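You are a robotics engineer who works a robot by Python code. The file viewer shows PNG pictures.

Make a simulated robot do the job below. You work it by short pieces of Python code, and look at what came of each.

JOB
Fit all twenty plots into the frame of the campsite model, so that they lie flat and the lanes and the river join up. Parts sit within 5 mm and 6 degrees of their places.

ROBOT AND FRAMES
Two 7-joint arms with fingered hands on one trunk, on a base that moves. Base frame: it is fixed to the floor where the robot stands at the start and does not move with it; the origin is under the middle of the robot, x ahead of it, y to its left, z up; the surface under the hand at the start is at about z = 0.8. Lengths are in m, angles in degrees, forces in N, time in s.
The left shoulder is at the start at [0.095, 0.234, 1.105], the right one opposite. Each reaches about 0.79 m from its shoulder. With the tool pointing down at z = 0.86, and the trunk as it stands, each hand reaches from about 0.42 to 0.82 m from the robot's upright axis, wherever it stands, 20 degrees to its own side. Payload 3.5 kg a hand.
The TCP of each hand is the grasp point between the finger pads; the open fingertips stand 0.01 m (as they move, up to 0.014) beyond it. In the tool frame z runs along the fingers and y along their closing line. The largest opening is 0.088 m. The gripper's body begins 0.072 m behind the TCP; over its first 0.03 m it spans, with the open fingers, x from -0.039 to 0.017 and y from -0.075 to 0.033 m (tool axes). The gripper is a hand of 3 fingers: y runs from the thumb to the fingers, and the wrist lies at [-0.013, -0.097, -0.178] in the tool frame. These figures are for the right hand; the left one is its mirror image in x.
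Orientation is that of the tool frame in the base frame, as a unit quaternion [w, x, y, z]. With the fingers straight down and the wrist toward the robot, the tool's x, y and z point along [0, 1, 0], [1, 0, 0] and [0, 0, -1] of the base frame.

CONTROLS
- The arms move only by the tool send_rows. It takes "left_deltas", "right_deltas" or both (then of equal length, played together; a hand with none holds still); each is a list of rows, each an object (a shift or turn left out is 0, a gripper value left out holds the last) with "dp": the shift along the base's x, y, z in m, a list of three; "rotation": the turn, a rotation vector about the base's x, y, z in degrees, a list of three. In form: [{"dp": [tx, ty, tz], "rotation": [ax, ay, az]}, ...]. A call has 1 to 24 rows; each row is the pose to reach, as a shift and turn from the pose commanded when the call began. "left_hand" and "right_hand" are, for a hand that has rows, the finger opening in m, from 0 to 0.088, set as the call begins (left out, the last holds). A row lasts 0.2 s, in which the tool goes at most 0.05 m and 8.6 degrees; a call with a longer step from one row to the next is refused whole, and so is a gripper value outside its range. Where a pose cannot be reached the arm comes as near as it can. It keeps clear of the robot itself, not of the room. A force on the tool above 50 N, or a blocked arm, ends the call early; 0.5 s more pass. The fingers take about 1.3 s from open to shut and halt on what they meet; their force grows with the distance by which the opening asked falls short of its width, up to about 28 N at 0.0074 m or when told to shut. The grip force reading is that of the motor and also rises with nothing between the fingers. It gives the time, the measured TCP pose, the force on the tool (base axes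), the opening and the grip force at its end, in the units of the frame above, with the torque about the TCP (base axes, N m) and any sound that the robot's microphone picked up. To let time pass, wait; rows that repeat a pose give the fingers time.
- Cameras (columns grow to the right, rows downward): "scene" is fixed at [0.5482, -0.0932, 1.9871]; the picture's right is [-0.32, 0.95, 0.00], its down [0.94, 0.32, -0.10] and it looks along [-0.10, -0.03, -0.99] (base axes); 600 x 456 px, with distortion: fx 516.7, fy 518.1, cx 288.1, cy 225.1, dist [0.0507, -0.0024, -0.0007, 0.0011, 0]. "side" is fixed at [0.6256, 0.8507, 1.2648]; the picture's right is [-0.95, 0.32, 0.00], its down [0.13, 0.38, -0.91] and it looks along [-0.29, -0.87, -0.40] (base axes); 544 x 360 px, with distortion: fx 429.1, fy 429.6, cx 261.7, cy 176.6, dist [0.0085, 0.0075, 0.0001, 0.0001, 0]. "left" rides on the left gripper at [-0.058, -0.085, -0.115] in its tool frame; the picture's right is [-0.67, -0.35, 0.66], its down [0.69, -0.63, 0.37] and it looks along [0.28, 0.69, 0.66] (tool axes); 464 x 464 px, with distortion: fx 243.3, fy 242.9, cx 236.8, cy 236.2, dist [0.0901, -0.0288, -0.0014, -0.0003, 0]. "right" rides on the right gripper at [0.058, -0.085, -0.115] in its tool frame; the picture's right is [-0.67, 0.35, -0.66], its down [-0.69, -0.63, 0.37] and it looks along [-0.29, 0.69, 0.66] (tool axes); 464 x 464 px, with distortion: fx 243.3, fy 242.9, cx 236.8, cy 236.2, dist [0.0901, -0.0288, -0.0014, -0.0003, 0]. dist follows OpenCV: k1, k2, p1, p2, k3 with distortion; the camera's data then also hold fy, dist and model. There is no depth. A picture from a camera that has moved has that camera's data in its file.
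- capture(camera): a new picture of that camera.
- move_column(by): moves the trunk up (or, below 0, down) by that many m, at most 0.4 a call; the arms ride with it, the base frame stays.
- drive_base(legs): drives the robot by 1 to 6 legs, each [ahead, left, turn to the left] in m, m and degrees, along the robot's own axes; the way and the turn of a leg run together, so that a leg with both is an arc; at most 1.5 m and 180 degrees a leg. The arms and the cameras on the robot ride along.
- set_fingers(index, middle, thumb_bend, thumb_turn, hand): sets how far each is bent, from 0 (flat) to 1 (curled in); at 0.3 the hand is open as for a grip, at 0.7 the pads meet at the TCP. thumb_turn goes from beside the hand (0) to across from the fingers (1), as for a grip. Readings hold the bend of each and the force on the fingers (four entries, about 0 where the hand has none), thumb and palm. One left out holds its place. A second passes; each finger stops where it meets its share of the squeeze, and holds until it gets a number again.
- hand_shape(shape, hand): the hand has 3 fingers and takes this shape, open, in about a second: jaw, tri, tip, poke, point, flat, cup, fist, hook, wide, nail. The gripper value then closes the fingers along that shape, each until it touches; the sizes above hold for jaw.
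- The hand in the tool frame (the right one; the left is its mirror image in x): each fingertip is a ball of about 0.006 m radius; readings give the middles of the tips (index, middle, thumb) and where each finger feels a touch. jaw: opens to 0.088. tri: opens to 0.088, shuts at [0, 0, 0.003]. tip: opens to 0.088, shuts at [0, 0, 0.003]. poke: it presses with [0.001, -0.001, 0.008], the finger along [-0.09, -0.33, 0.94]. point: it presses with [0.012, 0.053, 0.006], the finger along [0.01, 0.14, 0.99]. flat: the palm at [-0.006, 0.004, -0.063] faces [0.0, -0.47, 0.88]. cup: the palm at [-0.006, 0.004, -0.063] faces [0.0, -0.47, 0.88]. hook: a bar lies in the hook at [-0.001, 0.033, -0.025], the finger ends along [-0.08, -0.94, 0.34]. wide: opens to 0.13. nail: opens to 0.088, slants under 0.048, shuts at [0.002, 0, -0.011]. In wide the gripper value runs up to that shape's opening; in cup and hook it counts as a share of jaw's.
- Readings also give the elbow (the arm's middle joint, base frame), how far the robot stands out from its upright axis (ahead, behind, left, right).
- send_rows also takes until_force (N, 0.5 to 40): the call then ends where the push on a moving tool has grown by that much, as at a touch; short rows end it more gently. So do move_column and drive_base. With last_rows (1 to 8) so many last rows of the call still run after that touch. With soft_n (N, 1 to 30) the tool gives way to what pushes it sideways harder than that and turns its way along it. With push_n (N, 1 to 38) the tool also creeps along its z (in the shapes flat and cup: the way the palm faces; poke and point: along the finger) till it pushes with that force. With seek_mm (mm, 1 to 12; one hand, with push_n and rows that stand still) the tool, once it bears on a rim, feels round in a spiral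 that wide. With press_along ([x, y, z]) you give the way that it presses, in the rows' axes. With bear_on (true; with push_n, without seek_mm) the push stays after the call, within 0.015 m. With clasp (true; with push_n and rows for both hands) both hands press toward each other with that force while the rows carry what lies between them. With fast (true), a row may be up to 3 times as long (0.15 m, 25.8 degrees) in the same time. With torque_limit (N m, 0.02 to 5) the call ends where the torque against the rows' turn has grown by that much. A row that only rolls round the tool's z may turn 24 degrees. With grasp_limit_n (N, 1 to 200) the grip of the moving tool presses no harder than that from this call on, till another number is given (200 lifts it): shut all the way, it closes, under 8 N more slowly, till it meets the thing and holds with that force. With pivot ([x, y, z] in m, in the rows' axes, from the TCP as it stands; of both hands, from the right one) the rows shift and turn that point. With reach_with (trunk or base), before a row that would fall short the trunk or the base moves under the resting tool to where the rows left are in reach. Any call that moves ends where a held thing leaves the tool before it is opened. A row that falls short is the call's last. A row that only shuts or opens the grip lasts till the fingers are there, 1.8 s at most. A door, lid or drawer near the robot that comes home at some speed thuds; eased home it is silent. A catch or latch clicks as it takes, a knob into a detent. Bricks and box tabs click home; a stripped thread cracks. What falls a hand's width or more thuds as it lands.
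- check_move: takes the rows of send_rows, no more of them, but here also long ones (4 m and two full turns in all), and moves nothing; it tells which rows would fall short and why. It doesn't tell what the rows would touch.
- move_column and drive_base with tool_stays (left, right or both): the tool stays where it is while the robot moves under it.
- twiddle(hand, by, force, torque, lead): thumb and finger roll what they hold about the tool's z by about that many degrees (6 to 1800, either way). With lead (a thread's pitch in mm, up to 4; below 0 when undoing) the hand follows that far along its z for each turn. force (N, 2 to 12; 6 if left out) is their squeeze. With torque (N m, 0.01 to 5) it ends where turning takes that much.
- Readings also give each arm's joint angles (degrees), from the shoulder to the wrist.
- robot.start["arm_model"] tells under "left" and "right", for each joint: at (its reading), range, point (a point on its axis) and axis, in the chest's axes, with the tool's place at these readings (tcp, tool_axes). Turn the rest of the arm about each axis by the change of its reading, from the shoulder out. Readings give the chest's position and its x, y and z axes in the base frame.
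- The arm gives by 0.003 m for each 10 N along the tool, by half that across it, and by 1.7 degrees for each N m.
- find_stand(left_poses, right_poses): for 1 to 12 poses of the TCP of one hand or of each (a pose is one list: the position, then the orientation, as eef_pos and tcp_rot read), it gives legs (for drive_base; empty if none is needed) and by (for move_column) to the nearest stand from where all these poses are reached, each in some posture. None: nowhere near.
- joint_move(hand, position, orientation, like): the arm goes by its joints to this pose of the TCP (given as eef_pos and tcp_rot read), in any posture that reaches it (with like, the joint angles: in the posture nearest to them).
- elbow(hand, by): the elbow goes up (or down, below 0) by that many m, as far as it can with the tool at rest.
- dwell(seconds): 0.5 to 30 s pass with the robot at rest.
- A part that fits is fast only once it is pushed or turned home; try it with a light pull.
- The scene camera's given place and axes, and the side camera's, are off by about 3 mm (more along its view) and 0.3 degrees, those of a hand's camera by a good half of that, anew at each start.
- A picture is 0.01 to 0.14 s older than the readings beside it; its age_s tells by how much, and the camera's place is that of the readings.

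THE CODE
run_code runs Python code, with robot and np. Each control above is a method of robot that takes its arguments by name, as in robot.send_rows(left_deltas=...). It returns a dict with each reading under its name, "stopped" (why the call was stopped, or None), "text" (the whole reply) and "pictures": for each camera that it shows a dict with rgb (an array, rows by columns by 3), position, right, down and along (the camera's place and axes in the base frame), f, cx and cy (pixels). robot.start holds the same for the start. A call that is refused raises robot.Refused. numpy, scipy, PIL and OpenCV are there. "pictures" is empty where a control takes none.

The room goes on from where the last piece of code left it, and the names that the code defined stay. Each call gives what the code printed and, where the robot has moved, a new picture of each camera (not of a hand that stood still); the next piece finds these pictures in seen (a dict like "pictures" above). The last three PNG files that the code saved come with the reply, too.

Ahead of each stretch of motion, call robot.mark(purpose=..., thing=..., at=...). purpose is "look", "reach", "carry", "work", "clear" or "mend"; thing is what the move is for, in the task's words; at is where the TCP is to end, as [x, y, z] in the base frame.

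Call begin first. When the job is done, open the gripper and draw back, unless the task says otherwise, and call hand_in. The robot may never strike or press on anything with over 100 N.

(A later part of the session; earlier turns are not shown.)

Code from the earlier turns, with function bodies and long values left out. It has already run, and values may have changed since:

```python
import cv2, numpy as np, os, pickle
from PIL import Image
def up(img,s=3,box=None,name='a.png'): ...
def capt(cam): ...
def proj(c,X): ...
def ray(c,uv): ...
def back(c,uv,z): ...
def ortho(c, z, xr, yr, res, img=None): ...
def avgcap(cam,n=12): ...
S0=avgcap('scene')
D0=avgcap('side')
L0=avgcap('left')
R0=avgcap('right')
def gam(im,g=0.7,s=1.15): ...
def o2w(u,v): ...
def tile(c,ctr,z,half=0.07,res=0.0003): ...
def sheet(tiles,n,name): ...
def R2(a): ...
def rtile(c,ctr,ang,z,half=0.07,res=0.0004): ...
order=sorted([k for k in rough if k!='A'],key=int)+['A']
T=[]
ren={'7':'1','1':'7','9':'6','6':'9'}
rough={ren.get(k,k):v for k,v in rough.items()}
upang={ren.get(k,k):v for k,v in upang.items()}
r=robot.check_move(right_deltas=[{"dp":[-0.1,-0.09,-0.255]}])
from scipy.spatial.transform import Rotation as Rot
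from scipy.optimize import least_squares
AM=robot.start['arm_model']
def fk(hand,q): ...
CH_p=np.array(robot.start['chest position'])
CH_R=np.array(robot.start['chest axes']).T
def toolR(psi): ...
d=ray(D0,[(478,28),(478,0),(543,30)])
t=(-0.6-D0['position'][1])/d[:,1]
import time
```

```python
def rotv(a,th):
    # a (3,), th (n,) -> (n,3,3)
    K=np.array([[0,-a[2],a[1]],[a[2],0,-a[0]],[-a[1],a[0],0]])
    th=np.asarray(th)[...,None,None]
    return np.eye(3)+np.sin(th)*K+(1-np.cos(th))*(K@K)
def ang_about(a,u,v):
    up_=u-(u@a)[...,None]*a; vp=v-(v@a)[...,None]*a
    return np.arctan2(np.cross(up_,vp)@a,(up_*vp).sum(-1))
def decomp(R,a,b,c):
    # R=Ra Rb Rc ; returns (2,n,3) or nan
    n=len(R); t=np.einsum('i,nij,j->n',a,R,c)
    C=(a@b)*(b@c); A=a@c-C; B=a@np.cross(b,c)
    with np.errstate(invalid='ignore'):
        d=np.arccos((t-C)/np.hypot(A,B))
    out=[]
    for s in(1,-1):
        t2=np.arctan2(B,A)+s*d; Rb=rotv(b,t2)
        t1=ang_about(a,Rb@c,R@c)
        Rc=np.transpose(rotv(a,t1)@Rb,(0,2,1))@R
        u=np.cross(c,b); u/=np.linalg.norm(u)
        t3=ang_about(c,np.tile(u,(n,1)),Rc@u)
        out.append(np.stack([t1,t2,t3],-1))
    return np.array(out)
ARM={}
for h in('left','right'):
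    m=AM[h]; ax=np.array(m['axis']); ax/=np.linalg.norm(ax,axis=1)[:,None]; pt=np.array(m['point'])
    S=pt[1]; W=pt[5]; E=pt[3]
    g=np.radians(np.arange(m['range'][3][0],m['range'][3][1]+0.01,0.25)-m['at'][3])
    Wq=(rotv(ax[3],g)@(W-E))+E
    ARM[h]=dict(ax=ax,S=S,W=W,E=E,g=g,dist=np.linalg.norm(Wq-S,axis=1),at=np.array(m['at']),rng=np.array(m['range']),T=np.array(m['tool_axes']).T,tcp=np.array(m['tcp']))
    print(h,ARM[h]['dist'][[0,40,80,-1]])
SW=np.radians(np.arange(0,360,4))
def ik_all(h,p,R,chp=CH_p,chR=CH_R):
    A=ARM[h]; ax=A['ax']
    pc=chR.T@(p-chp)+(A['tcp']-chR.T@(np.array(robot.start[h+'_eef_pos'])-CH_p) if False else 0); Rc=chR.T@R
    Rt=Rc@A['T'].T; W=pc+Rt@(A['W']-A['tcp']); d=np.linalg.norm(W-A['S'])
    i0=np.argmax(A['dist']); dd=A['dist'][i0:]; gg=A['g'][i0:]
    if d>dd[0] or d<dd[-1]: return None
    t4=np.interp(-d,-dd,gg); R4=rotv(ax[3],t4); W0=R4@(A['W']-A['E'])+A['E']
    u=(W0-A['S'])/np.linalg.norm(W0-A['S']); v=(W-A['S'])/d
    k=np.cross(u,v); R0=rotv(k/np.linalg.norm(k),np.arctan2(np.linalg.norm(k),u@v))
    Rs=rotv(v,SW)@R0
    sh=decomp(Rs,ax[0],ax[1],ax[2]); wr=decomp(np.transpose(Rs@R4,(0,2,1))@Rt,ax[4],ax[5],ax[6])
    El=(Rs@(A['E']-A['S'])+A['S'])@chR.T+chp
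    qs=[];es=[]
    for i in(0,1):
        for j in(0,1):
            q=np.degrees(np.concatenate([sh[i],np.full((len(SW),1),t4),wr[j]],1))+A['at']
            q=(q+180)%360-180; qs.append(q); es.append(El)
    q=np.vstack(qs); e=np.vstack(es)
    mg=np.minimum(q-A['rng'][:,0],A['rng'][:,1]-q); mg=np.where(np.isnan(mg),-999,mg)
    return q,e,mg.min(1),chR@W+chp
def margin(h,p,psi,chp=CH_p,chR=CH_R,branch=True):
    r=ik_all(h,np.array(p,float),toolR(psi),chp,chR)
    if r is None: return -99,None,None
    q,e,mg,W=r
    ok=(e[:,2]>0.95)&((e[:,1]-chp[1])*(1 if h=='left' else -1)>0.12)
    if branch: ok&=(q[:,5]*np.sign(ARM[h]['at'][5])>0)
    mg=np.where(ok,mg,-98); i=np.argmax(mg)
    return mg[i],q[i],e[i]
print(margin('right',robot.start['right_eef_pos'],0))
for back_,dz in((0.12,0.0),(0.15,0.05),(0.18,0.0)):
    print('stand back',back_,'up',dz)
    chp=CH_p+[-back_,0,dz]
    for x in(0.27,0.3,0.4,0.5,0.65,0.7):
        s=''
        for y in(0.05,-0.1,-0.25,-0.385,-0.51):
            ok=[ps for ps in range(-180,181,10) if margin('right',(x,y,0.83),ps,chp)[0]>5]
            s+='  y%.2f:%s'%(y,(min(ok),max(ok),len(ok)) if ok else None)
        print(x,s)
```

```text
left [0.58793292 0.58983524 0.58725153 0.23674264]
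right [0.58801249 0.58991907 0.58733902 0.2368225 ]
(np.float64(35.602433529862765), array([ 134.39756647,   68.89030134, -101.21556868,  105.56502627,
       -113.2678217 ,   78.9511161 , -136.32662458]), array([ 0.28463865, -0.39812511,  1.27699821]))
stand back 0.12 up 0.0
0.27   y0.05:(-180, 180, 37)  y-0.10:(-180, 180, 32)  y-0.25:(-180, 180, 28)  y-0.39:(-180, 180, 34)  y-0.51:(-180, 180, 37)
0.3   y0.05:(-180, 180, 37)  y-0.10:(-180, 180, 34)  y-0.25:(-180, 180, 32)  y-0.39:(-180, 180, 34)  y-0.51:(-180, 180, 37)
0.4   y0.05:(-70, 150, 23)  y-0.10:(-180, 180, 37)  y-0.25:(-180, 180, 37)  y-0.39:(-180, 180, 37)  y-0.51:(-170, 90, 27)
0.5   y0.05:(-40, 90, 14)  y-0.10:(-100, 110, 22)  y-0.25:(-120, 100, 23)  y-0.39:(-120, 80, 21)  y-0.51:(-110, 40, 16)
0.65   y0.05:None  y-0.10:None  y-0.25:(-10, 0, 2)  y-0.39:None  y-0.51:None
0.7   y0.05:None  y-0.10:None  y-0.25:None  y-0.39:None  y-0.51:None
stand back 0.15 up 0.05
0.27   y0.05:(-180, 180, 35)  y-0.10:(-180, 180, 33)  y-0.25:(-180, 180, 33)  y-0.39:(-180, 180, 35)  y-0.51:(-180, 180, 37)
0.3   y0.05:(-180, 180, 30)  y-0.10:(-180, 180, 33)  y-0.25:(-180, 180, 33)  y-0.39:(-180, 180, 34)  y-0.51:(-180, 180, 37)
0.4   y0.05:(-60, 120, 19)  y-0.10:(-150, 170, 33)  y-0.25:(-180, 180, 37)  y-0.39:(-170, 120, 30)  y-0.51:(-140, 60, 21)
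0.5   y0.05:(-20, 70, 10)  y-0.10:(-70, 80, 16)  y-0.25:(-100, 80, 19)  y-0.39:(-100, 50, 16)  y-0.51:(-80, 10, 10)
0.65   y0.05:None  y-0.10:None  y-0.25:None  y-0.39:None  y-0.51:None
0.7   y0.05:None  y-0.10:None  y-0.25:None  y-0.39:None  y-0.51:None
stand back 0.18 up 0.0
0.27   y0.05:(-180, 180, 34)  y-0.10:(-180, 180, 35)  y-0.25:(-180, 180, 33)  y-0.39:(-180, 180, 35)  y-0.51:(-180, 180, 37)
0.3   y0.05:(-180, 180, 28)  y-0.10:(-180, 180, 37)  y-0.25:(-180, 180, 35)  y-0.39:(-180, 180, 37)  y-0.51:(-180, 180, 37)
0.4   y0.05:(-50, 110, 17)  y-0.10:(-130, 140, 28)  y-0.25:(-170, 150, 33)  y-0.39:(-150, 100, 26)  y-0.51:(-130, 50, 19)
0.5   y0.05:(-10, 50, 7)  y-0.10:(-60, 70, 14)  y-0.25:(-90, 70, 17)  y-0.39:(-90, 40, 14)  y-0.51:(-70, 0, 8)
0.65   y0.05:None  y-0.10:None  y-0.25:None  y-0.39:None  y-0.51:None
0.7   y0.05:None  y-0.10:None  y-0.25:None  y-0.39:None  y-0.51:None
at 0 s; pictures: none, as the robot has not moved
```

```python
def runs(ok):
    if not ok: return '-'
    out=[];a=b=ok[0]
    for v in ok[1:]:
        if v==b+10: b=v
        else: out.append((a,b)); a=b=v
    out.append((a,b)); return ','.join('%d..%d'%r for r in out)
for back_,dz in((0.0,0.0),(0.0,0.08),(0.04,0.0),(0.04,-0.05),(0.07,-0.05)):
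    print('stand back',back_,'up',dz)
    chp=CH_p+[-back_,0,dz]
    for x in(0.27,0.3,0.36,0.43,0.5,0.65,0.7):
        s=''
        for y in(0.05,-0.1,-0.25,-0.385,-0.51):
            ok=[ps for ps in range(-150,151,10) if margin('right',(x,y,0.83),ps,chp)[0]>5]
            s+='  y%.2f: %-18s'%(y,runs(ok))
        print(x,s)
def quat(R):
    q=Rot.from_matrix(R).as_quat(); return [q[3],q[0],q[1],q[2]]
for pose in [((0.29,-0.25,0.835),0),((0.29,-0.1,0.835),0),((0.29,-0.1,0.835),70),((0.65,-0.51,0.835),-20)]:
    r=robot.find_stand(right_poses=[list(pose[0])+quat(toolR(pose[1]))]); print(pose,r['text'])
```

```text
stand back 0.0 up 0.0
0.27   y0.05: -150..-100,0..30,80..150  y-0.10: -150..-60,120..150  y-0.25: -150..-140,110..150  y-0.39: -150..-130,40..150  y-0.51: -150..-90,-40..150
0.3   y0.05: -150..-80,-30..30,80..150  y-0.10: -150..-50,100..150  y-0.25: -150..-110,90..150  y-0.39: -150..-120,30..150  y-0.51: -150..150         
0.36   y0.05: -150..30,60..150    y-0.10: -150..-30,70..150   y-0.25: -150..-80,60..150   y-0.39: -150..-80,10..150   y-0.51: -150..150         
0.43   y0.05: -150..150           y-0.10: -150..0,40..150     y-0.25: -150..-30,20..150   y-0.39: -150..-50,-10..150  y-0.51: -150..150         
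0.5   y0.05: -70..150            y-0.10: -150..150           y-0.25: -150..150           y-0.39: -150..150           y-0.51: -150..100         
0.65   y0.05: -30..70             y-0.10: -80..90             y-0.25: -100..80            y-0.39: -110..60            y-0.51: -90..20           
0.7   y0.05: 0..40               y-0.10: -50..60             y-0.25: -70..60             y-0.39: -80..30             y-0.51: -50..-10          
stand back 0.0 up 0.08
0.27   y0.05: -150..-100,-20..50,80..150  y-0.10: -150..-30,90..150   y-0.25: -150..-100,70..150  y-0.39: -150..-100,0..150   y-0.51: -150..150         
0.3   y0.05: -150..-90,-30..40,80..150  y-0.10: -150..-20,70..150   y-0.25: -150..-80,50..150   y-0.39: -150..-80,-10..150  y-0.51: -150..150         
0.36   y0.05: -150..30,70..150    y-0.10: -150..20,50..150    y-0.25: -150..-40,20..150   y-0.39: -150..-40,-10..150  y-0.51: -150..150         
0.43   y0.05: -150..-150,-80..20,60..150  y-0.10: -150..10,50..150    y-0.25: -150..-20,30..150   y-0.39: -150..-40,-10..150  y-0.51: -150..150         
0.5   y0.05: -70..150            y-0.10: -150..0,40..150     y-0.25: -150..-20,20..150   y-0.39: -150..-40,-20..150  y-0.51: -150..80          
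0.65   y0.05: -10..60             y-0.10: -70..80             y-0.25: -90..70             y-0.39: -90..50             y-0.51: -80..10           
0.7   y0.05: -                   y-0.10: -40..50             y-0.25: -60..40             y-0.39: -60..20             y-0.51: -                 
stand back 0.04 up 0.0
0.27   y0.05: -150..-70,-50..30,70..150  y-0.10: -150..-50,100..150  y-0.25: -150..-110,80..150  y-0.39: -150..-110,30..150  y-0.51: -150..150         
0.3   y0.05: -150..30,70..150    y-0.10: -150..-40,80..150   y-0.25: -150..-90,70..150   y-0.39: -150..-90,10..150   y-0.51: -150..150         
0.36   y0.05: -150..150           y-0.10: -150..0,50..150     y-0.25: -150..-50,30..150   y-0.39: -150..-50,-10..150  y-0.51: -150..150         
0.43   y0.05: -90..150            y-0.10: -150..10,30..150    y-0.25: -150..-20,10..150   y-0.39: -150..150           y-0.51: -150..150         
0.5   y0.05: -60..140            y-0.10: -150..150           y-0.25: -150..150           y-0.39: -150..150           y-0.51: -150..70          
0.65   y0.05: -10..20,40..50      y-0.10: -60..70             y-0.25: -80..60             y-0.39: -80..40             y-0.51: -60..0            
0.7   y0.05: -                   y-0.10: -20..30             y-0.25: -50..30             y-0.39: -40..0              y-0.51: -                 
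stand back 0.04 up -0.05
0.27   y0.05: -150..150           y-0.10: -150..-60,110..150  y-0.25: -150..-120,90..150  y-0.39: -150..-120,30..150  y-0.51: -150..150         
0.3   y0.05: -150..150           y-0.10: -150..-50,90..150   y-0.25: -150..-100,80..150  y-0.39: -150..-100,20..150  y-0.51: -150..150         
0.36   y0.05: -150..150           y-0.10: -150..-20,50..150   y-0.25: -150..-70,40..150   y-0.39: -150..-60,-10..150  y-0.51: -150..150         
0.43   y0.05: -90..150            y-0.10: -150..150           y-0.25: -150..150           y-0.39: -150..150           y-0.51: -150..150         
0.5   y0.05: -60..140            y-0.10: -150..150           y-0.25: -150..150           y-0.39: -150..150           y-0.51: -150..80          
0.65   y0.05: -10..20,40..50      y-0.10: -60..70             y-0.25: -80..70             y-0.39: -90..40             y-0.51: -70..0            
0.7   y0.05: -                   y-0.10: -30..40             y-0.25: -50..30             y-0.39: -50..10             y-0.51: -                 
stand back 0.07 up -0.05
0.27   y0.05: -150..150           y-0.10: -150..-50,90..150   y-0.25: -150..-100,80..150  y-0.39: -150..-100,20..150  y-0.51: -150..150         
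0.3   y0.05: -150..150           y-0.10: -150..-40,70..150   y-0.25: -150..-80,60..150   y-0.39: -150..-80,10..150   y-0.51: -150..150         
0.36   y0.05: -150..150           y-0.10: -150..150           y-0.25: -150..-40,20..150   y-0.39: -150..150           y-0.51: -150..150         
0.43   y0.05: -80..150            y-0.10: -150..150           y-0.25: -150..150           y-0.39: -150..150           y-0.51: -150..120         
0.5   y0.05: -60..120            y-0.10: -150..150           y-0.25: -150..150           y-0.39: -150..120           y-0.51: -140..60          
0.65   y0.05: -                   y-0.10: -40..50             y-0.25: -70..50             y-0.39: -70..20             y-0.51: -                 
0.7   y0.05: -                   y-0.10: -                   y-0.25: -30..10             y-0.39: -                   y-0.51: -                 
((0.29, -0.25, 0.835), 0) legs: []
by: 0.1
((0.29, -0.1, 0.835), 0) legs: []
by: 0.1
((0.29, -0.1, 0.835), 70) legs: []
by: 0.1
((0.65, -0.51, 0.835), -20) legs: [[0.075, 0.0, 0.0]]
by: 0.0
at 0 s; pictures: scene, side
```

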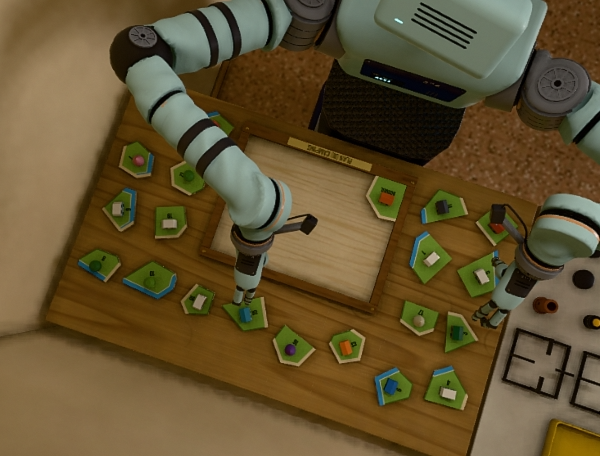

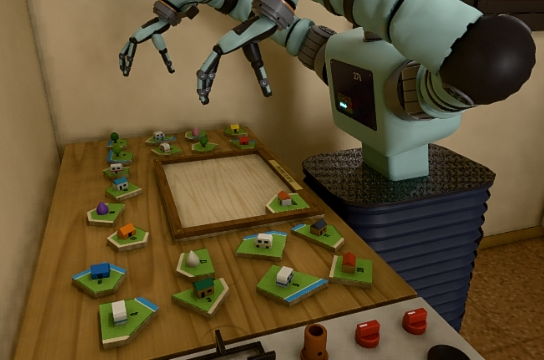

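```python
ren={'18':'20','20':'18'}
rough={ren.get(k,k):v for k,v in rough.items()}; upang={ren.get(k,k):v for k,v in upang.items()}
# neighbours of each rough edge (clockwise) and its marking: g grass, l lane, r river
NB={'1':['2g','6r','11r','Lg','Tg'],'3':['Tg','4l','9l','2g'],'4':['Tg','5g','10r','9g','3l'],'5':['Tg','Rg','10r','4g'],
'9':['3l','4g','10r','8r','7l'],'8':['9r','10g','14g','18g','13g','7l'],'6':['1r','2r','7g','12g','11g'],
'10':['5r','Rg','15g','14g','8g','9r','4r'],'11':['1r','6g','12g','Al','Lg'],'7':['8l','13l','12g','6g','2r','9l'],
'12':['13l','16l','Al','11g','6g','7g'],'13':['7l','8g','18g','17l','16l','12l'],'15':['10g','Rg','20l','14g'],
'16':['12l','13l','17g','Bg','Al'],'17':['18l','19g','Bg','16g','13l'],'20':['15l','Rg','Bg','19g'],'19':['20g','Bg','17g','18l','14l'],
'18':['19l','17l','13g','8g','14g'],'A':['11l','12l','16l','Bg','Lg']}
sc=(1.9871-0.816)/(1.9871-0.81)
r816={k:(v-S0['position'][:2])*(sc if k!='A' else (1.9871-0.824)/(1.9871-0.81))+S0['position'][:2] for k,v in rough.items()}
# model coordinates: origin in the frame's middle, axes as the base's
site0={'1':(.10,.15),'2':(.09,.07),'3':(.115,.02),'4':(.11,-.08),'5':(.10,-.15),'6':(.04,.11),'7':(.03,.04),'8':(.02,-.02),'9':(.06,-.03),'10':(.03,-.13),'11':(.0,.16),'12':(-.02,.1),'13':(-.04,.03),'14':(-.03,-.09),'15':(-.03,-.15),'16':(-.1,.07),'17':(-.11,-.01),'18':(-.04,-.03),'19':(-.11,-.09),'20':(-.11,-.15),'A':(-.1,.15)}
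SK=list(site0); PK=list(NB)
def vline(sites,k,n,H,W,w=None):
    if n=='T': return np.array([1.,0]),H/2
    if n=='B': return np.array([-1.,0]),H/2
    if n=='L': return np.array([0,1.]),W/2
    if n=='R': return np.array([0,-1.]),W/2
    d=sites[n]-sites[k]; L=np.linalg.norm(d); d=d/L
    return d,d@(sites[n]+sites[k])/2
def res(x,show=False):
    sites=dict(zip(SK,x[:42].reshape(-1,2))); H,W,g,gw=x[42:46]; out=[]
    for i,k in enumerate(PK):
        tx,ty,a=x[46+3*i:49+3*i]; v=(r816[k]-r816[k].mean(0))@R2(-a).T+[tx,ty]; rr=[]
        for j,nb in enumerate(NB[k]):
            n,d=vline(sites,k,nb[:-1],H,W)
            wt=0.1 if (k=='12' and j in(2,3)) or (k=='5' and j==2) else 1
            rr+=[wt*(v[j]@n-d+g/2),wt*(v[(j+1)%len(v)]@n-d+g/2)]
        if show: print(k,round(a,1),np.round(np.array(rr)*1000,1))
        out+=rr
    out+=[(H-0.279)*3,(W-0.377)*3,gw]
    out+=list(1e-4*(x[:42]-x0[:42]))
    return np.array(out)*1000
x0=np.concatenate([np.ravel([site0[k] for k in SK]),[.28,.38,.002,0],np.ravel([[*site0[k],upang[k]] for k in PK])])
s=least_squares(res,x0,x_scale=np.concatenate([np.full(46,0.01),np.tile([.01,.01,5],len(PK))]),loss='soft_l1')
res(s.x,True); print(s.x[42:46]); print(dict(zip(SK,s.x[:42].reshape(-1,2).round(4).tolist())))
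xr=s.x
im=np.full((1200,1600,3),255,np.uint8)
def m2p(v): return np.stack([800-v[...,1]*4000,600-v[...,0]*4000],-1).round().astype(np.int32)
for i,k in enumerate(PK):
    tx,ty,a=xr[46+3*i:49+3*i]; v=(r816[k]-r816[k].mean(0))@R2(-a).T+[tx,ty]
    p=m2p(v)
    for j,nb in enumerate(NB[k]): cv2.line(im,tuple(p[j]),tuple(p[(j+1)%len(p)]),{'g':(0,140,0),'l':(200,140,40),'r':(0,80,255)}[nb[-1]],2)
    cv2.putText(im,k,tuple(m2p(v.mean(0))),0,1,(0,0,0),2)
for k,sx in zip(SK,xr[:42].reshape(-1,2)): cv2.circle(im,tuple(m2p(sx)),4,(255,0,0),-1)
cv2.rectangle(im,tuple(m2p(xr[42:44]/2)),tuple(m2p(-xr[42:44]/2)),(0,0,0),1)
Image.fromarray(im).save('lay.png')
```

```text
1 59.7 [-0.7  1.2 -0.5 -0.8  0.4  0.3  0.1 -0.7 -0.  -0.2]
3 -78.0 [ 0.4 -0.2  0.2  0.1 -0.  -0.  -0.2  0.7]
4 4.2 [ 0.7 -0.2  0.1 -0.1 -0.3  0.4 -0.   0.4 -0.8  0.5]
5 -44.3 [ 0.8 -0.8 -0.3 -0.2 -0.2 -0.3 -4.   0.6]
9 -69.8 [-0.4 -0.4 -0.3  0.6 -0.5 -0.7  0.1  0.   0.3 -0.9]
8 -10.0 [ 0.9  0.6  1.8  0.7 -1.2 -0.5  0.3  1.3  0.4  2.   0.6 -1.6]
6 -95.3 [-0.1 -0.2 -0.9 -0.1  0.4 -0.9  0.6 -0.9 -2.9  0. ]
10 21.3 [-1.2 -0.3  3.9  0.2 -0.3 -0.5 -0.8  0.2  2.1 -0.3  1.1 -1.3  0.3 -0.2]
11 -59.4 [ 0.4  0.2  1.  -0.6 -0.6  0.2  0.6  0.4 -0.3  0.3]
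7 87.2 [ 0.1  1.2  0.3 -0.7  1.2 -1.1 -0.9  0.4  1.9 -0.3 -1.6 -0.2]
12 93.3 [ 1.  -0.2  0.1 -1.9 -0.1 -0.2 -1.7 -0.7 -2.2  1.2 -2.2  0.4]
13 -53.1 [-0.3 -0.1  1.1 -0.4  1.2 -0.5  0.1 -0.5 -0.1  0.4 -0.6  1.6]
15 -59.3 [ 0.  -1.  -0.4 -0.2 -0.3 -0.3 -0.7  0.3]
16 -20.0 [-0.3  0.6  0.4 -0.2  0.3  0.   0.   0.4  0.3 -0. ]
17 -0.6 [ 0.8  0.1  0.2 -0.8 -0.   0.8 -0.4  0.3  0.2 -0.3]
20 -34.2 [-0.2 -1.1  0.8 -1.4 -1.4 -0.1 -1.1  0.6]
19 20.5 [ 0.7 -0.3  0.5 -0.1 -2.   0.8 -0.1  1.8 -0.  -0.2]
18 84.3 [ 1.2 -0.3 -0.   0.5 -0.7  0.4  1.1  0.2 -0.2 -0.2]
A -0.5 [-0.   0.4  0.3 -1.   0.8  0.1 -0.3  0.3  0.1  0.3]
[2.79030624e-01 3.76993289e-01 6.96413730e-04 2.79925566e-23]
{'1': [0.0989, 0.1477], '2': [0.0932, 0.0635], '3': [0.1173, 0.0163], '4': [0.1052, -0.0766], '5': [0.0959, -0.1571], '6': [0.041, 0.1106], '7': [0.0169, 0.0432], '8': [0.0044, -0.0243], '9': [0.0609, -0.0271], '10': [0.0267, -0.1214], '11': [0.0013, 0.1624], '12': [-0.0404, 0.0989], '13': [-0.0537, 0.0323], '14': [-0.0303, -0.0876], '15': [-0.0352, -0.1554], '16': [-0.1087, 0.0676], '17': [-0.1102, -0.0139], '18': [-0.0544, -0.032], '19': [-0.105, -0.0894], '20': [-0.1077, -0.153], 'A': [-0.0987, 0.152]}
at 0 s; pictures: lay.png
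```

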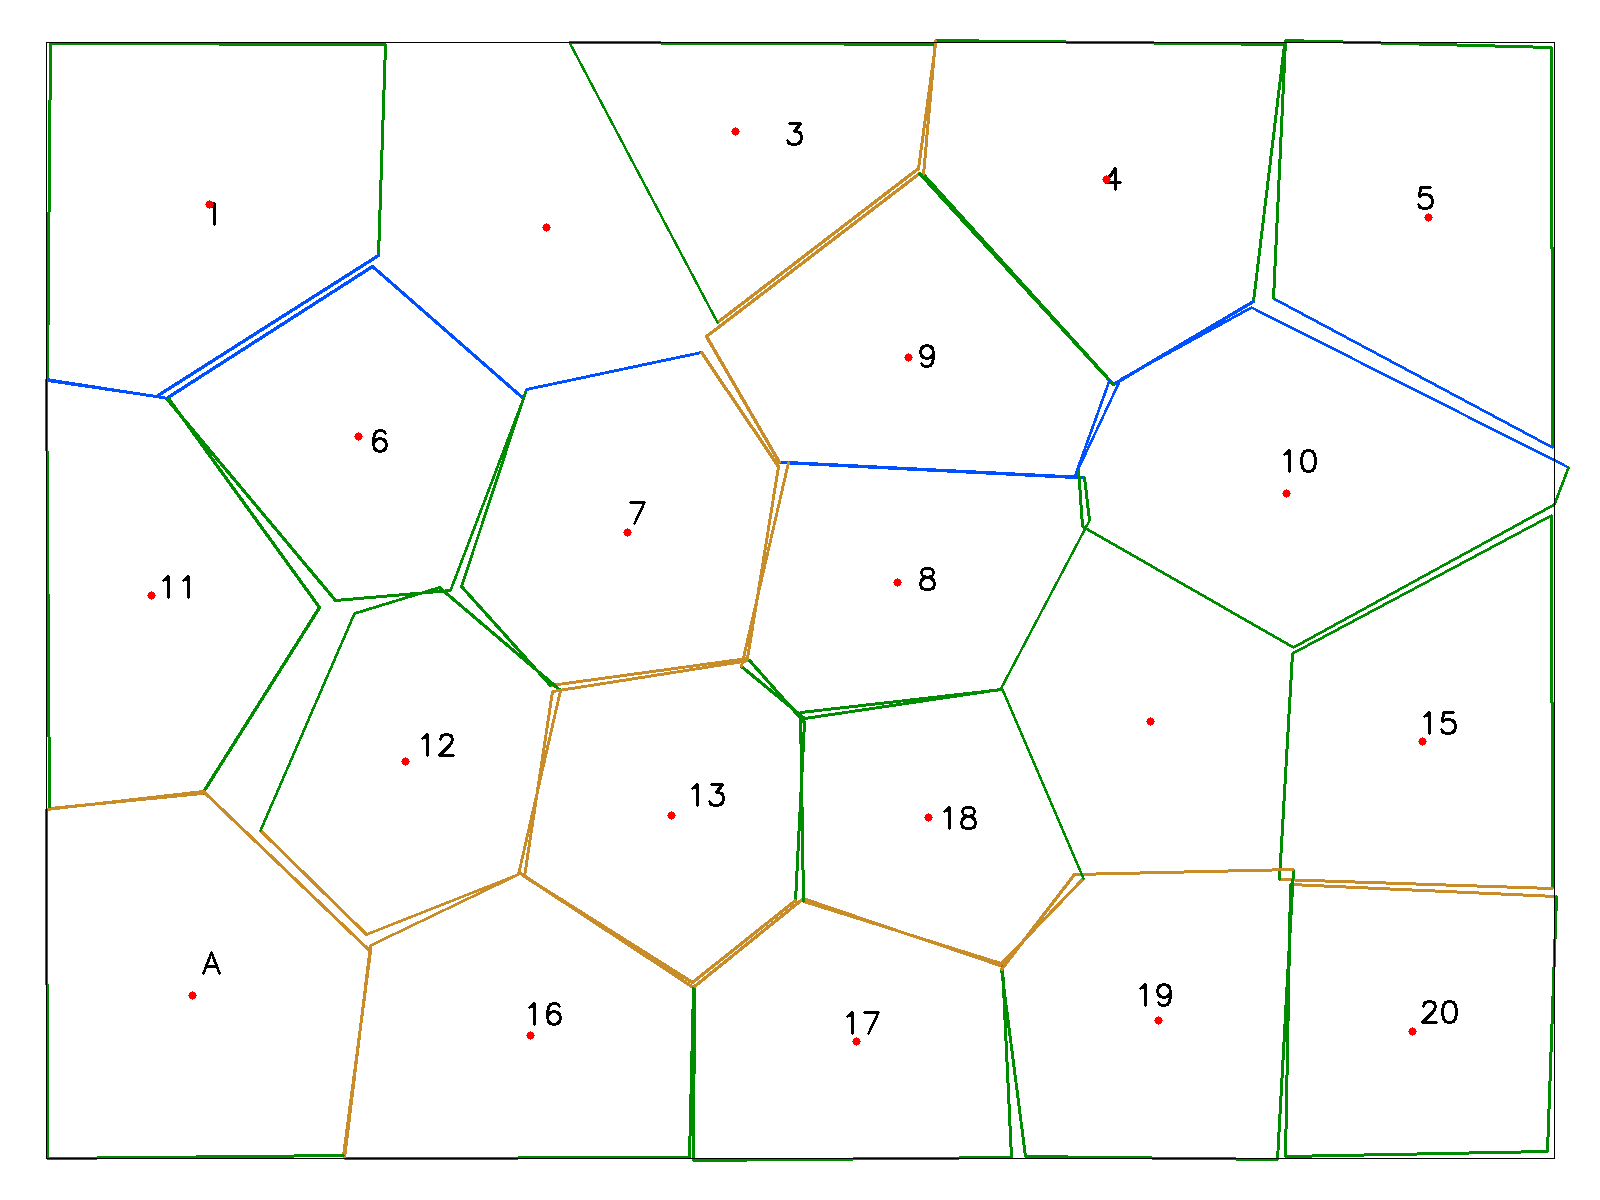

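```python
src=r'''
import numpy as np, cv2
from scipy.spatial.transform import Rotation as Rot
from scipy.optimize import least_squares
from scipy.ndimage import gaussian_filter1d, map_coordinates
from scipy.sparse import lil_matrix
MARK={}
for k,v in NB.items():
    for nb in v: MARK[frozenset((k,nb[:-1]))]=nb[-1]
MARK[frozenset(('7','9'))]='b'
def mark_(k,n): return MARK.get(frozenset((k,n)),'g')
def line_of(k,n,G):
    if n=='T': return np.array([1.,0]),G['H'][0]/2
    if n=='B': return np.array([-1.,0]),G['H'][0]/2
    if n=='L': return np.array([0,1.]),G['W'][0]/2
    if n=='R': return np.array([0,-1.]),G['W'][0]/2
    a=G['s'+k]; b=G['s'+n]; d=b-a; d=d/np.hypot(*d)
    return d,d@(a+b)/2
def inset_of(k,n,kind,G):
    if kind=='in': return G['wl'][0] if mark_(k,n)=='l' else G['wr'][0]
    return G['gw'][0] if n in 'TBLR' else G['g'][0]/2
def cell(k,G,green=False):
    P=[np.array(p) for p in((1.,1.),(1.,-1.),(-1.,-1.),(-1.,1.))]; Lb=['?']*4
    for n in list('TBLR')+[s for s in SK if s!=k]:
        nn,d=line_of(k,n,G)
        d-=inset_of(k,n,'in' if (green and mark_(k,n)!='g') else 'out',G)
        Q=[];M=[]
        for i in range(len(P)):
            a,b=P[i],P[(i+1)%len(P)]; fa,fb=a@nn-d,b@nn-d
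            if fa<=0:
                Q.append(a);M.append(Lb[i])
                if fb>0: Q.append(a+(b-a)*fa/(fa-fb)); M.append(n)
            elif fb<=0: Q.append(a+(b-a)*fa/(fa-fb)); M.append(Lb[i])
        P,Lb=Q,M
    return np.array(P),Lb
def centroid(P):
    x,y=P[:,0],P[:,1]; x2,y2=np.roll(x,-1),np.roll(y,-1); c=x*y2-x2*y
    return np.array([((x+x2)*c).sum(),((y+y2)*c).sum()])/(3*c.sum())
def cam_of(i,G):
    c=IM[i]; Rc=np.stack([c['right'],c['down'],c['along']],1)
    u,_,vt=np.linalg.svd(Rc); Rc=u@vt
    m=G['c'+c['cam']]; p=c['position']+Rc@m[:3]; Rc=Rc@Rot.from_rotvec(m[3:]).as_matrix()
    if 'i%d'%i in G:
        e=G['i%d'%i]; E=Rot.from_rotvec(e[3:]).as_matrix(); t=c['tcp']
        p=t+e[:3]+E@(p-t); Rc=E@Rc
    o=dict(c); o['position']=p; o['right'],o['down'],o['along']=Rc.T
    return o
def pose_of(j,G):
    # rigid map from (model xy - REF, height over the top) to the base frame
    I=INST[j]; k=I['k']
    if I['lvl']=='frame':
        f=G['F']; return Rot.from_euler('z',f[2]).as_matrix(),np.array([f[0],f[1],0.])
    p=G['p'+j]
    if I['lvl']=='free':
        R=Rot.from_rotvec([p[4],p[5],0]).as_matrix()@Rot.from_euler('z',p[2]).as_matrix()
        return R,np.array([p[0],p[1],p[3]])
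    z=G['zt'][0] if I['lvl']=='table' else G['zp'][0]
    return Rot.from_euler('z',p[2]).as_matrix(),np.array([p[0],p[1],z])
def to_world(j,P,G,h=0.):
    R,t=pose_of(j,G); k=INST[j]['k']; P=np.atleast_2d(P)-(REF[k] if k in REF else 0)
    return np.concatenate([P,np.zeros((len(P),1))+np.reshape(h,(-1,1))],1)@R.T+t
def cls_ok(c,kind):
    r,g,b=c[...,0]+1,c[...,1]+1,c[...,2]+1
    if kind=='g': return (g>1.05*r)&(g>1.45*b)&(g>45)&(r>0.5*g)
    if kind=='r': return (b>1.15*r)&(g>1.1*r)&(b>50)
    if kind=='l': return (r>=0.99*g)&(g>1.03*b)&(b>0.42*r)&(r>95)
    if kind=='f': return (r>=0.99*g)&(g>1.03*b)&(b>0.33*r)&(r>70)
    if kind=='w': return (r>1.2*g)&(b<0.4*r)
SS=np.arange(-12,12.01,0.25)
def edge_scan(c,A,B,nrm,kin,kout,rad,mask=None,win=5):
    # A,B 3-D ends, nrm outward direction; gives edge points in px
    al=c['along']; 
    if min((A-c['position'])@al,(B-c['position'])@al)<0.03: return []
    for X in(A,B):
        d=X-c['position']
        if (d@al)/np.linalg.norm(d)<0.55: return []
    ab=proj(c,np.array([A,B])); Lp=np.linalg.norm(ab[1]-ab[0]); n=int(Lp)
    if n<8: return []
    t=np.linspace(0,1,n)[2:-2]; X=A+(B-A)*t[:,None]; uv=proj(c,X)
    tg=proj(c,X+(B-A)*0.01)-uv; tg/=np.linalg.norm(tg,axis=1)[:,None]
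    nn=np.stack([tg[:,1],-tg[:,0]],1); o=proj(c,X+nrm*0.001)-uv
    nn*=np.sign((nn*o).sum(1))[:,None]
    h,w=c['rgb'].shape[:2]; good=(uv[:,0]>5)&(uv[:,0]<w-6)&(uv[:,1]>5)&(uv[:,1]<h-6)
    if mask is not None:
        good&=~mask[np.clip(uv[:,1].round().astype(int),0,h-1),np.clip(uv[:,0].round().astype(int),0,w-1)]
    Pp=uv[:,None]+nn[:,None]*SS[None,:,None]
    prof=np.stack([map_coordinates(c['spl'][ch],[Pp[...,1],Pp[...,0]],order=3,prefilter=False,mode='nearest') for ch in range(3)],-1)
    out=[]; win=min(win,len(t))
    for a in range(0,len(t)-win+1,max(2,win//2+1)):
        if not good[a:a+win].all(): continue
        p=prof[a:a+win].mean(0); dp=gaussian_filter1d(p,1.6,axis=0,order=1)*4
        lum=dp@np.array([0.3,0.59,0.11]); gm=np.sqrt((dp**2).sum(1)/3)
        best=None
        for m in range(12,len(SS)-12):
            if abs(SS[m])>rad or not(gm[m]>gm[m-1] and gm[m]>=gm[m+1]) or gm[m]<5: continue
            ci=p[m-6]; 
            if not cls_ok(ci,kin): continue
            if kin!='f' and not cls_ok(prof[a:a+win,m-7],kin).all(): continue
            if kout is not None and not cls_ok(p[m+6],kout): continue
            s=SS[m]+0.25*0.5*(gm[m-1]-gm[m+1])/(gm[m-1]-2*gm[m]+gm[m+1])
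            sc=gm[m]*np.exp(-0.5*(s/rad)**2)
            if best is None or sc>best[0]: best=(sc,s)
        if best is not None:
            mid=a+win//2; out.append(uv[a:a+win].mean(0)+nn[mid]*best[1])
    return out
def add_image(c,cam,tcp=None,insts=()):
    from scipy.ndimage import spline_filter
    c=dict(c); c['cam']=cam; c['tcp']=None if tcp is None else np.array(tcp); c['insts']=list(insts)
    c['spl']=[spline_filter(c['rgb'][...,ch].astype(np.float32),3,mode='nearest',output=np.float32) for ch in range(3)]
    IM.append(c); return len(IM)-1
def knob_mask(c,js,G):
    m=np.zeros(c['rgb'].shape[:2],np.uint8)
    for j in js:
        k=INST[j]['k']
        if k=='F': continue
        ctr=KNOB[k]; a=np.linspace(0,2*np.pi,12,endpoint=False); cir=np.stack([np.cos(a),np.sin(a)],1)
        if KIND[k]=='tree': sets=[[(cir*0.010,0.018),(cir*0.014,0.027),(cir*0.010,0.039)],[(cir*0.004,0),(cir*0.004,0.02)]]
        elif KIND[k]=='bell': sets=[[(cir*0.013,0),(cir*0.013,0.012),(cir*0.002,0.032)]]
        else:
            b=np.array([(1,1),(1,-1),(-1,-1),(-1,1.)])*[0.012,0.017]; sets=[[(b,0),(b,0.022),(b*[0.1,1],0.028)]]
        for s in sets:
            X=np.vstack([to_world(j,ctr+p,G,h) for p,h in s]); d=X-c['position']
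            if ((d@c['along'])/np.linalg.norm(d,axis=1)).min()<0.5: continue
            cv2.fillConvexPoly(m,cv2.convexHull(proj(c,X).round().astype(np.int32)),1)
    return cv2.dilate(m,np.ones((3,3),np.uint8))>0
def measure(i,G,rad=2.5,js=None):
    c=cam_of(i,G); alljs=IM[i]['insts']; mask=knob_mask(c,alljs,G)
    if IM[i].get('mask') is not None: mask=mask|IM[i]['mask']
    placed={INST[j]['k']:j for j in alljs if INST[j]['lvl']=='in'}
    # what is carried hides what is under it
    over=np.zeros(mask.shape,np.uint8)
    for j in alljs:
        if INST[j]['lvl']=='free':
            P,_=cell(INST[j]['k'],G); X=np.vstack([to_world(j,P,G),to_world(j,P,G,-TH)])
            d=X-c['position']
            if ((d@c['along'])/np.linalg.norm(d,axis=1)).min()>0.5:
                cv2.fillConvexPoly(over,cv2.convexHull(proj(c,X).round().astype(np.int32)),1)
    over=cv2.dilate(over,np.ones((7,7),np.uint8))>0
    for j in (alljs if js is None else js):
        k=INST[j]['k']; R,t=pose_of(j,G); obs=[]; mk=mask if INST[j]['lvl']=='free' else (mask|over)
        todo=[]
        if k=='F':
            H,W=G['H'][0]/2,G['W'][0]/2; P=np.array([(H,W),(H,-W),(-H,-W),(-H,W)])
            fm=np.zeros(mask.shape,np.uint8)
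            for kk,jj in placed.items():
                Q,_=cell(kk,G); X=np.vstack([to_world(jj,Q,G),to_world(jj,Q,G,-TH)]); d=X-c['position']
                if ((d@c['along'])/np.linalg.norm(d,axis=1)).min()>0.4:
                    cv2.fillConvexPoly(fm,cv2.convexHull(proj(c,X).round().astype(np.int32)),1)
            mk=mk|(cv2.dilate(fm,np.ones((9,9),np.uint8))>0)
            for e,n in enumerate('TRBL'):
                nn,_=line_of(k,n,G); nw=R@[*nn,0]; a,b=P[e],P[(e+1)%4]
                inside=(c['position']-to_world(j,a,G)[0])@nw<0
                kind='floor' if inside else 'rim'; z=G['zf'][0] if inside else G['zr'][0]
                for u in np.linspace(0,1,5)[:-1]:
                    todo.append((n,kind,to_world(j,a+(b-a)*(u+0.01),G,z)[0],to_world(j,a+(b-a)*(u+0.24),G,z)[0],nw,'f','w'))
        else:
            Pg,Lg=cell(k,G,True); Po,Lo=cell(k,G)
            for P,Lb,green in((Pg,Lg,True),(Po,Lo,False)):
                for e,n in enumerate(Lb):
                    mt=mark_(k,n); a,b=P[e],P[(e+1)%len(P)]
                    if np.linalg.norm(b-a)<0.012: continue
                    if green and mt in'rb': continue
                    if not green and mt=='g': continue
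                    nn,_=line_of(k,n,G); nw=R@[*nn,0]
                    if not green:
                        u=(b-a)/np.linalg.norm(b-a)
                        if mt=='r':
                            if mark_(k,Lb[e-1]) in'lb': a=a+u*0.008
                            if mark_(k,Lb[(e+1)%len(P)]) in'lb': b=b-u*0.008
                    kind='in' if(green and mt!='g') else 'out'
                    if kind=='out' and INST[j]['lvl']=='in':
                        if n in placed: continue
                        if mt in 'lb': continue
                    if kind=='out' and INST[j]['lvl']=='free' and mt in 'lb': continue
                    todo.append((n,kind,to_world(j,a,G)[0],to_world(j,b,G)[0],nw,'g' if green else('r' if mt=='r' else 'l'),'l' if kind=='in' else None))
        for n,kind,A,B,nw,kin,kout in todo:
            pts=edge_scan(c,A,B,nw,kin,kout,rad,mk)
            if len(pts)<2: continue
            pts=np.array(pts); d=ray(IM[i],pts); Rn=np.stack([IM[i]['right'],IM[i]['down'],IM[i]['along']],1)
            nrm=np.linalg.solve(Rn,d.T).T
            # robust straight line in undistorted px
            q=nrm[:,:2]*c['f']; keep=np.ones(len(q),bool)
            pl=np.cross(A-c['position'],B-c['position']); pl=np.stack([c['right'],c['down'],c['along']])@pl; pl/=np.hypot(*pl[:2])
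            off=q@pl[:2]+pl[2]*c['f']; al_=q@np.array([pl[1],-pl[0]])
            keep=np.abs(off-np.median(off))<max(0.8,rad*0.5)
            if keep.sum()<2: continue
            for it in range(3):
                co=np.polyfit(al_[keep],off[keep],1) if keep.sum()>3 else np.array([0,off[keep].mean()])
                rr=off-np.polyval(co,al_); k2=np.abs(rr)<max(0.3,2.5*1.48*np.median(np.abs(rr[keep])))
                if k2.sum()>=2: keep=k2
            if np.std(rr[keep])>0.45: continue
            m_,s_=al_[keep].mean(),al_[keep].std()
            ends=[]
            for aa in(m_-s_,m_+s_):
                ends.append(np.append((aa*np.array([pl[1],-pl[0]])+(np.polyval(co,aa)-pl[2]*c['f'])*pl[:2])/c['f'],1))
            M=(A+B)/2; side=0.
            if kind=='out' and (c['position']-M)@nw>0:
                u=proj(c,np.array([M,M-[0,0,TH],B])); tg=(u[2]-u[0])/np.linalg.norm(u[2]-u[0]); dd=u[1]-u[0]
                side=abs(dd[0]*tg[1]-dd[1]*tg[0])
            sig=np.sqrt(0.15**2+0.3**2/keep.sum()*2+(0.3**2 if 0.3<side<3 else 0)+(0.2**2 if kin in 'lf' else 0))
            obs.append(dict(n=n,kind=kind,rays=np.array(ends),sig=sig,pts=pts[keep],side=side,kin=kin))
        OBS[(i,j)]=obs
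def obs_res(i,j,G,c=None,raw=False):
    if c is None: c=cam_of(i,G)
    k=INST[j]['k']; R,t=pose_of(j,G); Rc=np.stack([c['right'],c['down'],c['along']],1)
    Rl=R.T@Rc; pl=R.T@(c['position']-t); ref=REF[k] if k in REF else np.zeros(2); out=[]
    for o in OBS[(i,j)]:
        nn,d=line_of(k,o['n'],G); z=0.
        if k=='F': z=G['zf'][0] if o['kind']=='floor' else G['zr'][0]; d+=G['fw'][0]
        else: d-=inset_of(k,o['n'],o['kind'],G)
        d-=nn@ref
        # plane through the camera and the edge; positive outward
        hh=pl[2]-z; N=np.array([nn[0]*hh,nn[1]*hh,d-nn@pl[:2]]); N=N@Rl; N/=np.hypot(N[0],N[1])
        r=(o['rays']@N)*c['f']-G['b'+c['cam']][BI[(o['kind'],o['kin'],o['side']>0.3)]]
        out.append(r if raw else r/o['sig'])
    return np.concatenate(out) if out else np.zeros(0)
BI={('in','g',False):0,('out','g',False):1,('out','g',True):2,('out','r',False):3,('out','r',True):4,('out','l',False):5,('out','l',True):6,('floor','f',False):7,('rim','f',False):8}
def deps(i,j):
    k=INST[j]['k']; s={'c'+IM[i]['cam'],'b'+IM[i]['cam'],'i%d'%i,'H','W'}
    if k=='F': s|={'F','zf','zr','fw'}
    else:
        s|={'p'+j,'s'+k,'g','gw','wl','wr','zt' if INST[j]['lvl']=='table' else 'zp'}
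        s|={'s'+o['n'] for o in OBS[(i,j)]}
    return s
def solve(G,free=None,keys=None,iters=6,verbose=False):
    names=[n for n in G if (free is None or n in free)]
    keys=[q for q in (OBS if keys is None else keys) if OBS.get(q) and deps(*q)&set(names)]
    off={};N=0
    for n in names: off[n]=N; N+=len(G[n])
    for it in range(iters):
        A=np.zeros((N,N)); b=np.zeros(N); cost=0; cnt=0; cams={}
        def getcam(i,tag):
            if (i,tag) not in cams: cams[(i,tag)]=cam_of(i,G)
            return cams[(i,tag)]
        def acc(fun,dn,robust):
            nonlocal cost,cnt
            r0=fun(None); cols=[];idx=[]
            for n in dn:
                for a in range(len(G[n])):
                    old=G[n][a]; G[n][a]=old+1e-6
                    cols.append((fun((n,a))-r0)/1e-6); G[n][a]=old; idx.append(off[n]+a)
            if not idx: return
            J=np.array(cols).T; w=1/(1+(r0/2.)**2) if robust else np.ones(len(r0))
            A[np.ix_(idx,idx)]+=J.T@(J*w[:,None]); b[idx]+=J.T@(w*r0); cost+=(w*r0**2).sum(); cnt+=len(r0)
        for (i,j) in keys:
            acc(lambda tag:obs_res(i,j,G,getcam(i,tag if tag and tag[0] in('c'+IM[i]['cam'],'i%d'%i) else None)),[n for n in deps(i,j) if n in off],True)
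        for dn,fun in EXTRA.values():
            acc(lambda tag:np.atleast_1d(fun(G)),[n for n in dn if n in off],False)
        for n in names:
            mu,sg=PRI[n]; sl=slice(off[n],off[n]+len(G[n])); w=np.ones(len(G[n]))/np.asarray(sg)**2
            A[sl,sl]+=np.diag(w); b[sl]+=w*(G[n]-mu)
        dx=-np.linalg.solve(A,b)
        for n in names: G[n]+=dx[off[n]:off[n]+len(G[n])]
        if verbose: print(it,round(np.sqrt(cost/max(cnt,1)),3),cnt,np.abs(dx).max())
    C=np.sqrt(np.diag(np.linalg.inv(A)))
    return {n:C[off[n]:off[n]+len(G[n])] for n in names}
def setp(n,v,sg,mu=None):
    G[n]=np.array(v,float).reshape(-1); PRI[n]=(G[n].copy() if mu is None else np.array(mu,float).reshape(-1),sg)
def overlay(i,G,s=3,box=None,name='ov.png',js=None,pts=True):
    c=cam_of(i,G); im=gam(c['rgb']); x0=y0=0
    if box is not None: x0,y0,x1,y1=box; im=im[y0:y1,x0:x1]
    im=cv2.resize(im,None,fx=s,fy=s,interpolation=cv2.INTER_CUBIC)
    f=lambda u:(((u-[x0,y0]+0.5)*s-0.5)*16).round().astype(np.int32)
    for j in (c['insts'] if js is None else js):
        k=INST[j]['k']
        if k=='F':
            H,W=G['H'][0]/2,G['W'][0]/2; P=np.array([(H,W),(H,-W),(-H,-W),(-H,W)]); hs=[G['zf'][0],G['zr'][0]]
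        else: P,_=cell(k,G); hs=[0]
        Q=np.vstack([P[e]+(P[(e+1)%len(P)]-P[e])*t for e in range(len(P)) for t in np.linspace(0,1,30 if k=='F' else 6)])
        for h in hs:
            X=to_world(j,Q,G,h); d=X-c['position']; ok=(d@c['along'])/np.linalg.norm(d,axis=1)>0.55
            if not ok.any(): continue
            u=f(proj(c,np.where(ok[:,None],X,X[ok][0])))
            for a in range(len(u)-1):
                if ok[a] and ok[a+1]: cv2.line(im,tuple(map(int,u[a])),tuple(map(int,u[a+1])),(255,0,0),1,cv2.LINE_AA,4)
        if pts:
            for o in OBS.get((i,j),[]):
                for p in f(o['pts']): cv2.circle(im,tuple(map(int,p)),24,(255,0,255) if o['kind']=='in' else (0,0,255),-1,cv2.LINE_AA,4)
    if name: Image.fromarray(im).save(name)
    return im
'''
open('vis.py','w').write(src); exec(src)
G={};PRI={};IM=[];OBS={};INST={};EXTRA={};TH=0.010
for k,sx in zip(SK,xr[:42].reshape(-1,2)): setp('s'+k,sx,0.01)
setp('H',0.279,0.005);setp('W',0.377,0.005);setp('g',0.0015,0.002);setp('gw',0.00075,0.002);setp('wl',0.007,0.003);setp('wr',0.011,0.003);setp('fw',0,1e-6)
setp('zt',0.816,0.01);setp('zp',0.824,0.01);setp('zf',0.814,0.01);setp('zr',0.824,0.01)
for cam in('scene','side'): setp('c'+cam,np.zeros(6),[.003,.003,.005,.005,.005,.005]); setp('b'+cam,np.zeros(9),0.2)
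for cam in('left','right'): setp('c'+cam,np.zeros(6),[.002,.002,.002,.003,.003,.003]); setp('b'+cam,np.zeros(9),0.2)
REF={k:centroid(cell(k,G)[0]) for k in SK}; KNOB={k:REF[k].copy() for k in SK}
KIND={k:'box' for k in SK}; KIND.update({'8':'tree','10':'tree','12':'tree','7':'bell','16':'bell','17':'bell'})
CUR={}
for i,k in enumerate(PK):
    tx,ty,a=xr[46+3*i:49+3*i]; p=r816[k].mean(0)+R2(a)@(REF[k]-[tx,ty])
    j=k+'_0'; INST[j]=dict(k=k,lvl='in' if k=='A' else 'table'); setp('p'+j,[*p,np.radians(a)],[.02,.02,.3]); CUR[k]=j
INST['F']=dict(k='F',lvl='frame'); setp('F',[0.3985,-0.096,0],[.02,.02,.1]); CUR['F']='F'
add_image(S0,'scene',None,CUR.values()); add_image(D0,'side',None,CUR.values())
add_image(L0,'left',robot.start['left_eef_pos'],CUR.values()); add_image(R0,'right',robot.start['right_eef_pos'],CUR.values())
t0=time.time()
for rad in(3,2,1.5):
    for i in range(4): measure(i,G,rad)
    sd=solve(G,iters=3,verbose=True)
print(time.time()-t0)
def report(names):
    for n in names: print(n,np.round(G[n]*(1 if n[0]=='b' else 1000),2),'+-',np.round(sd[n]*(1 if n[0]=='b' else 1000),2))
report(['H','W','g','gw','wl','wr','zt','zp','zf','zr','F','cscene','cside','cleft','cright','bscene','bside','bleft','bright'])
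overlay(0,G,3,(50,100,520,420),'a.png'); overlay(3,G,3,(0,140,320,464),'b.png'); overlay(1,G,4,(60,110,390,360),'c.png')
```

```text
0 1.333 534 0.18147506364384017
1 0.581 534 0.12565361486823215
2 0.447 534 0.03224407890589095
0 0.455 540 0.07783366155872598
1 0.418 540 0.012606974312772648
2 0.417 540 0.004010421963888282
0 0.423 546 0.030718110487029732
1 0.423 546 0.006045030839257071
2 0.423 546 0.0014008810314549021
8.569882869720459
H [279.79] +- [1.06]
W [378.57] +- [1.37]
g [4.48] +- [0.52]
gw [-3.03] +- [0.82]
wl [8.57] +- [0.32]
wr [11.] +- [3.]
zt [816.75] +- [1.84]
zp [824.14] +- [1.87]
zf [813.08] +- [1.96]
zr [823.97] +- [1.92]
F [ 3.9617e+02 -9.7670e+01 -1.1000e-01] +- [1.39 1.49 1.95]
cscene [-1.58 -0.42 -0.06  2.33  0.68 -1.98] +- [2.26 2.25 2.95 1.95 1.98 1.67]
cside [ 1.78 -2.35  1.27 -0.28  3.   -0.31] +- [1.81 1.67 2.82 0.91 1.69 0.94]
cleft [-0.71 -1.11  3.38 -1.23  1.33  0.06] +- [1.4  1.38 1.26 1.86 1.82 1.49]
cright [-0.74  0.76 -1.86 -2.19  0.41 -2.47] +- [1.38 1.43 1.28 2.15 1.98 1.48]
bscene [-0.01 -0.13 -0.16 -0.19  0.19  0.11  0.03 -0.06 -0.11] +- [0.09 0.07 0.09 0.15 0.13 0.08 0.13 0.13 0.12]
bside [-0.04 -0.11 -0.04  0.07  0.22  0.03  0.21  0.05  0.  ] +- [0.1  0.09 0.1  0.13 0.16 0.12 0.11 0.17 0.16]
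bleft [-0.12 -0.21  0.05  0.21  0.2   0.27  0.26  0.04  0.09] +- [0.11 0.11 0.11 0.15 0.16 0.11 0.14 0.17 0.18]
bright [-0.01 -0.24 -0.17  0.02  0.    0.11  0.13 -0.08  0.  ] +- [0.13 0.12 0.13 0.17 0.2  0.12 0.13 0.16 0.2 ]
at 0 s; pictures: a.png, b.png, c.png
```

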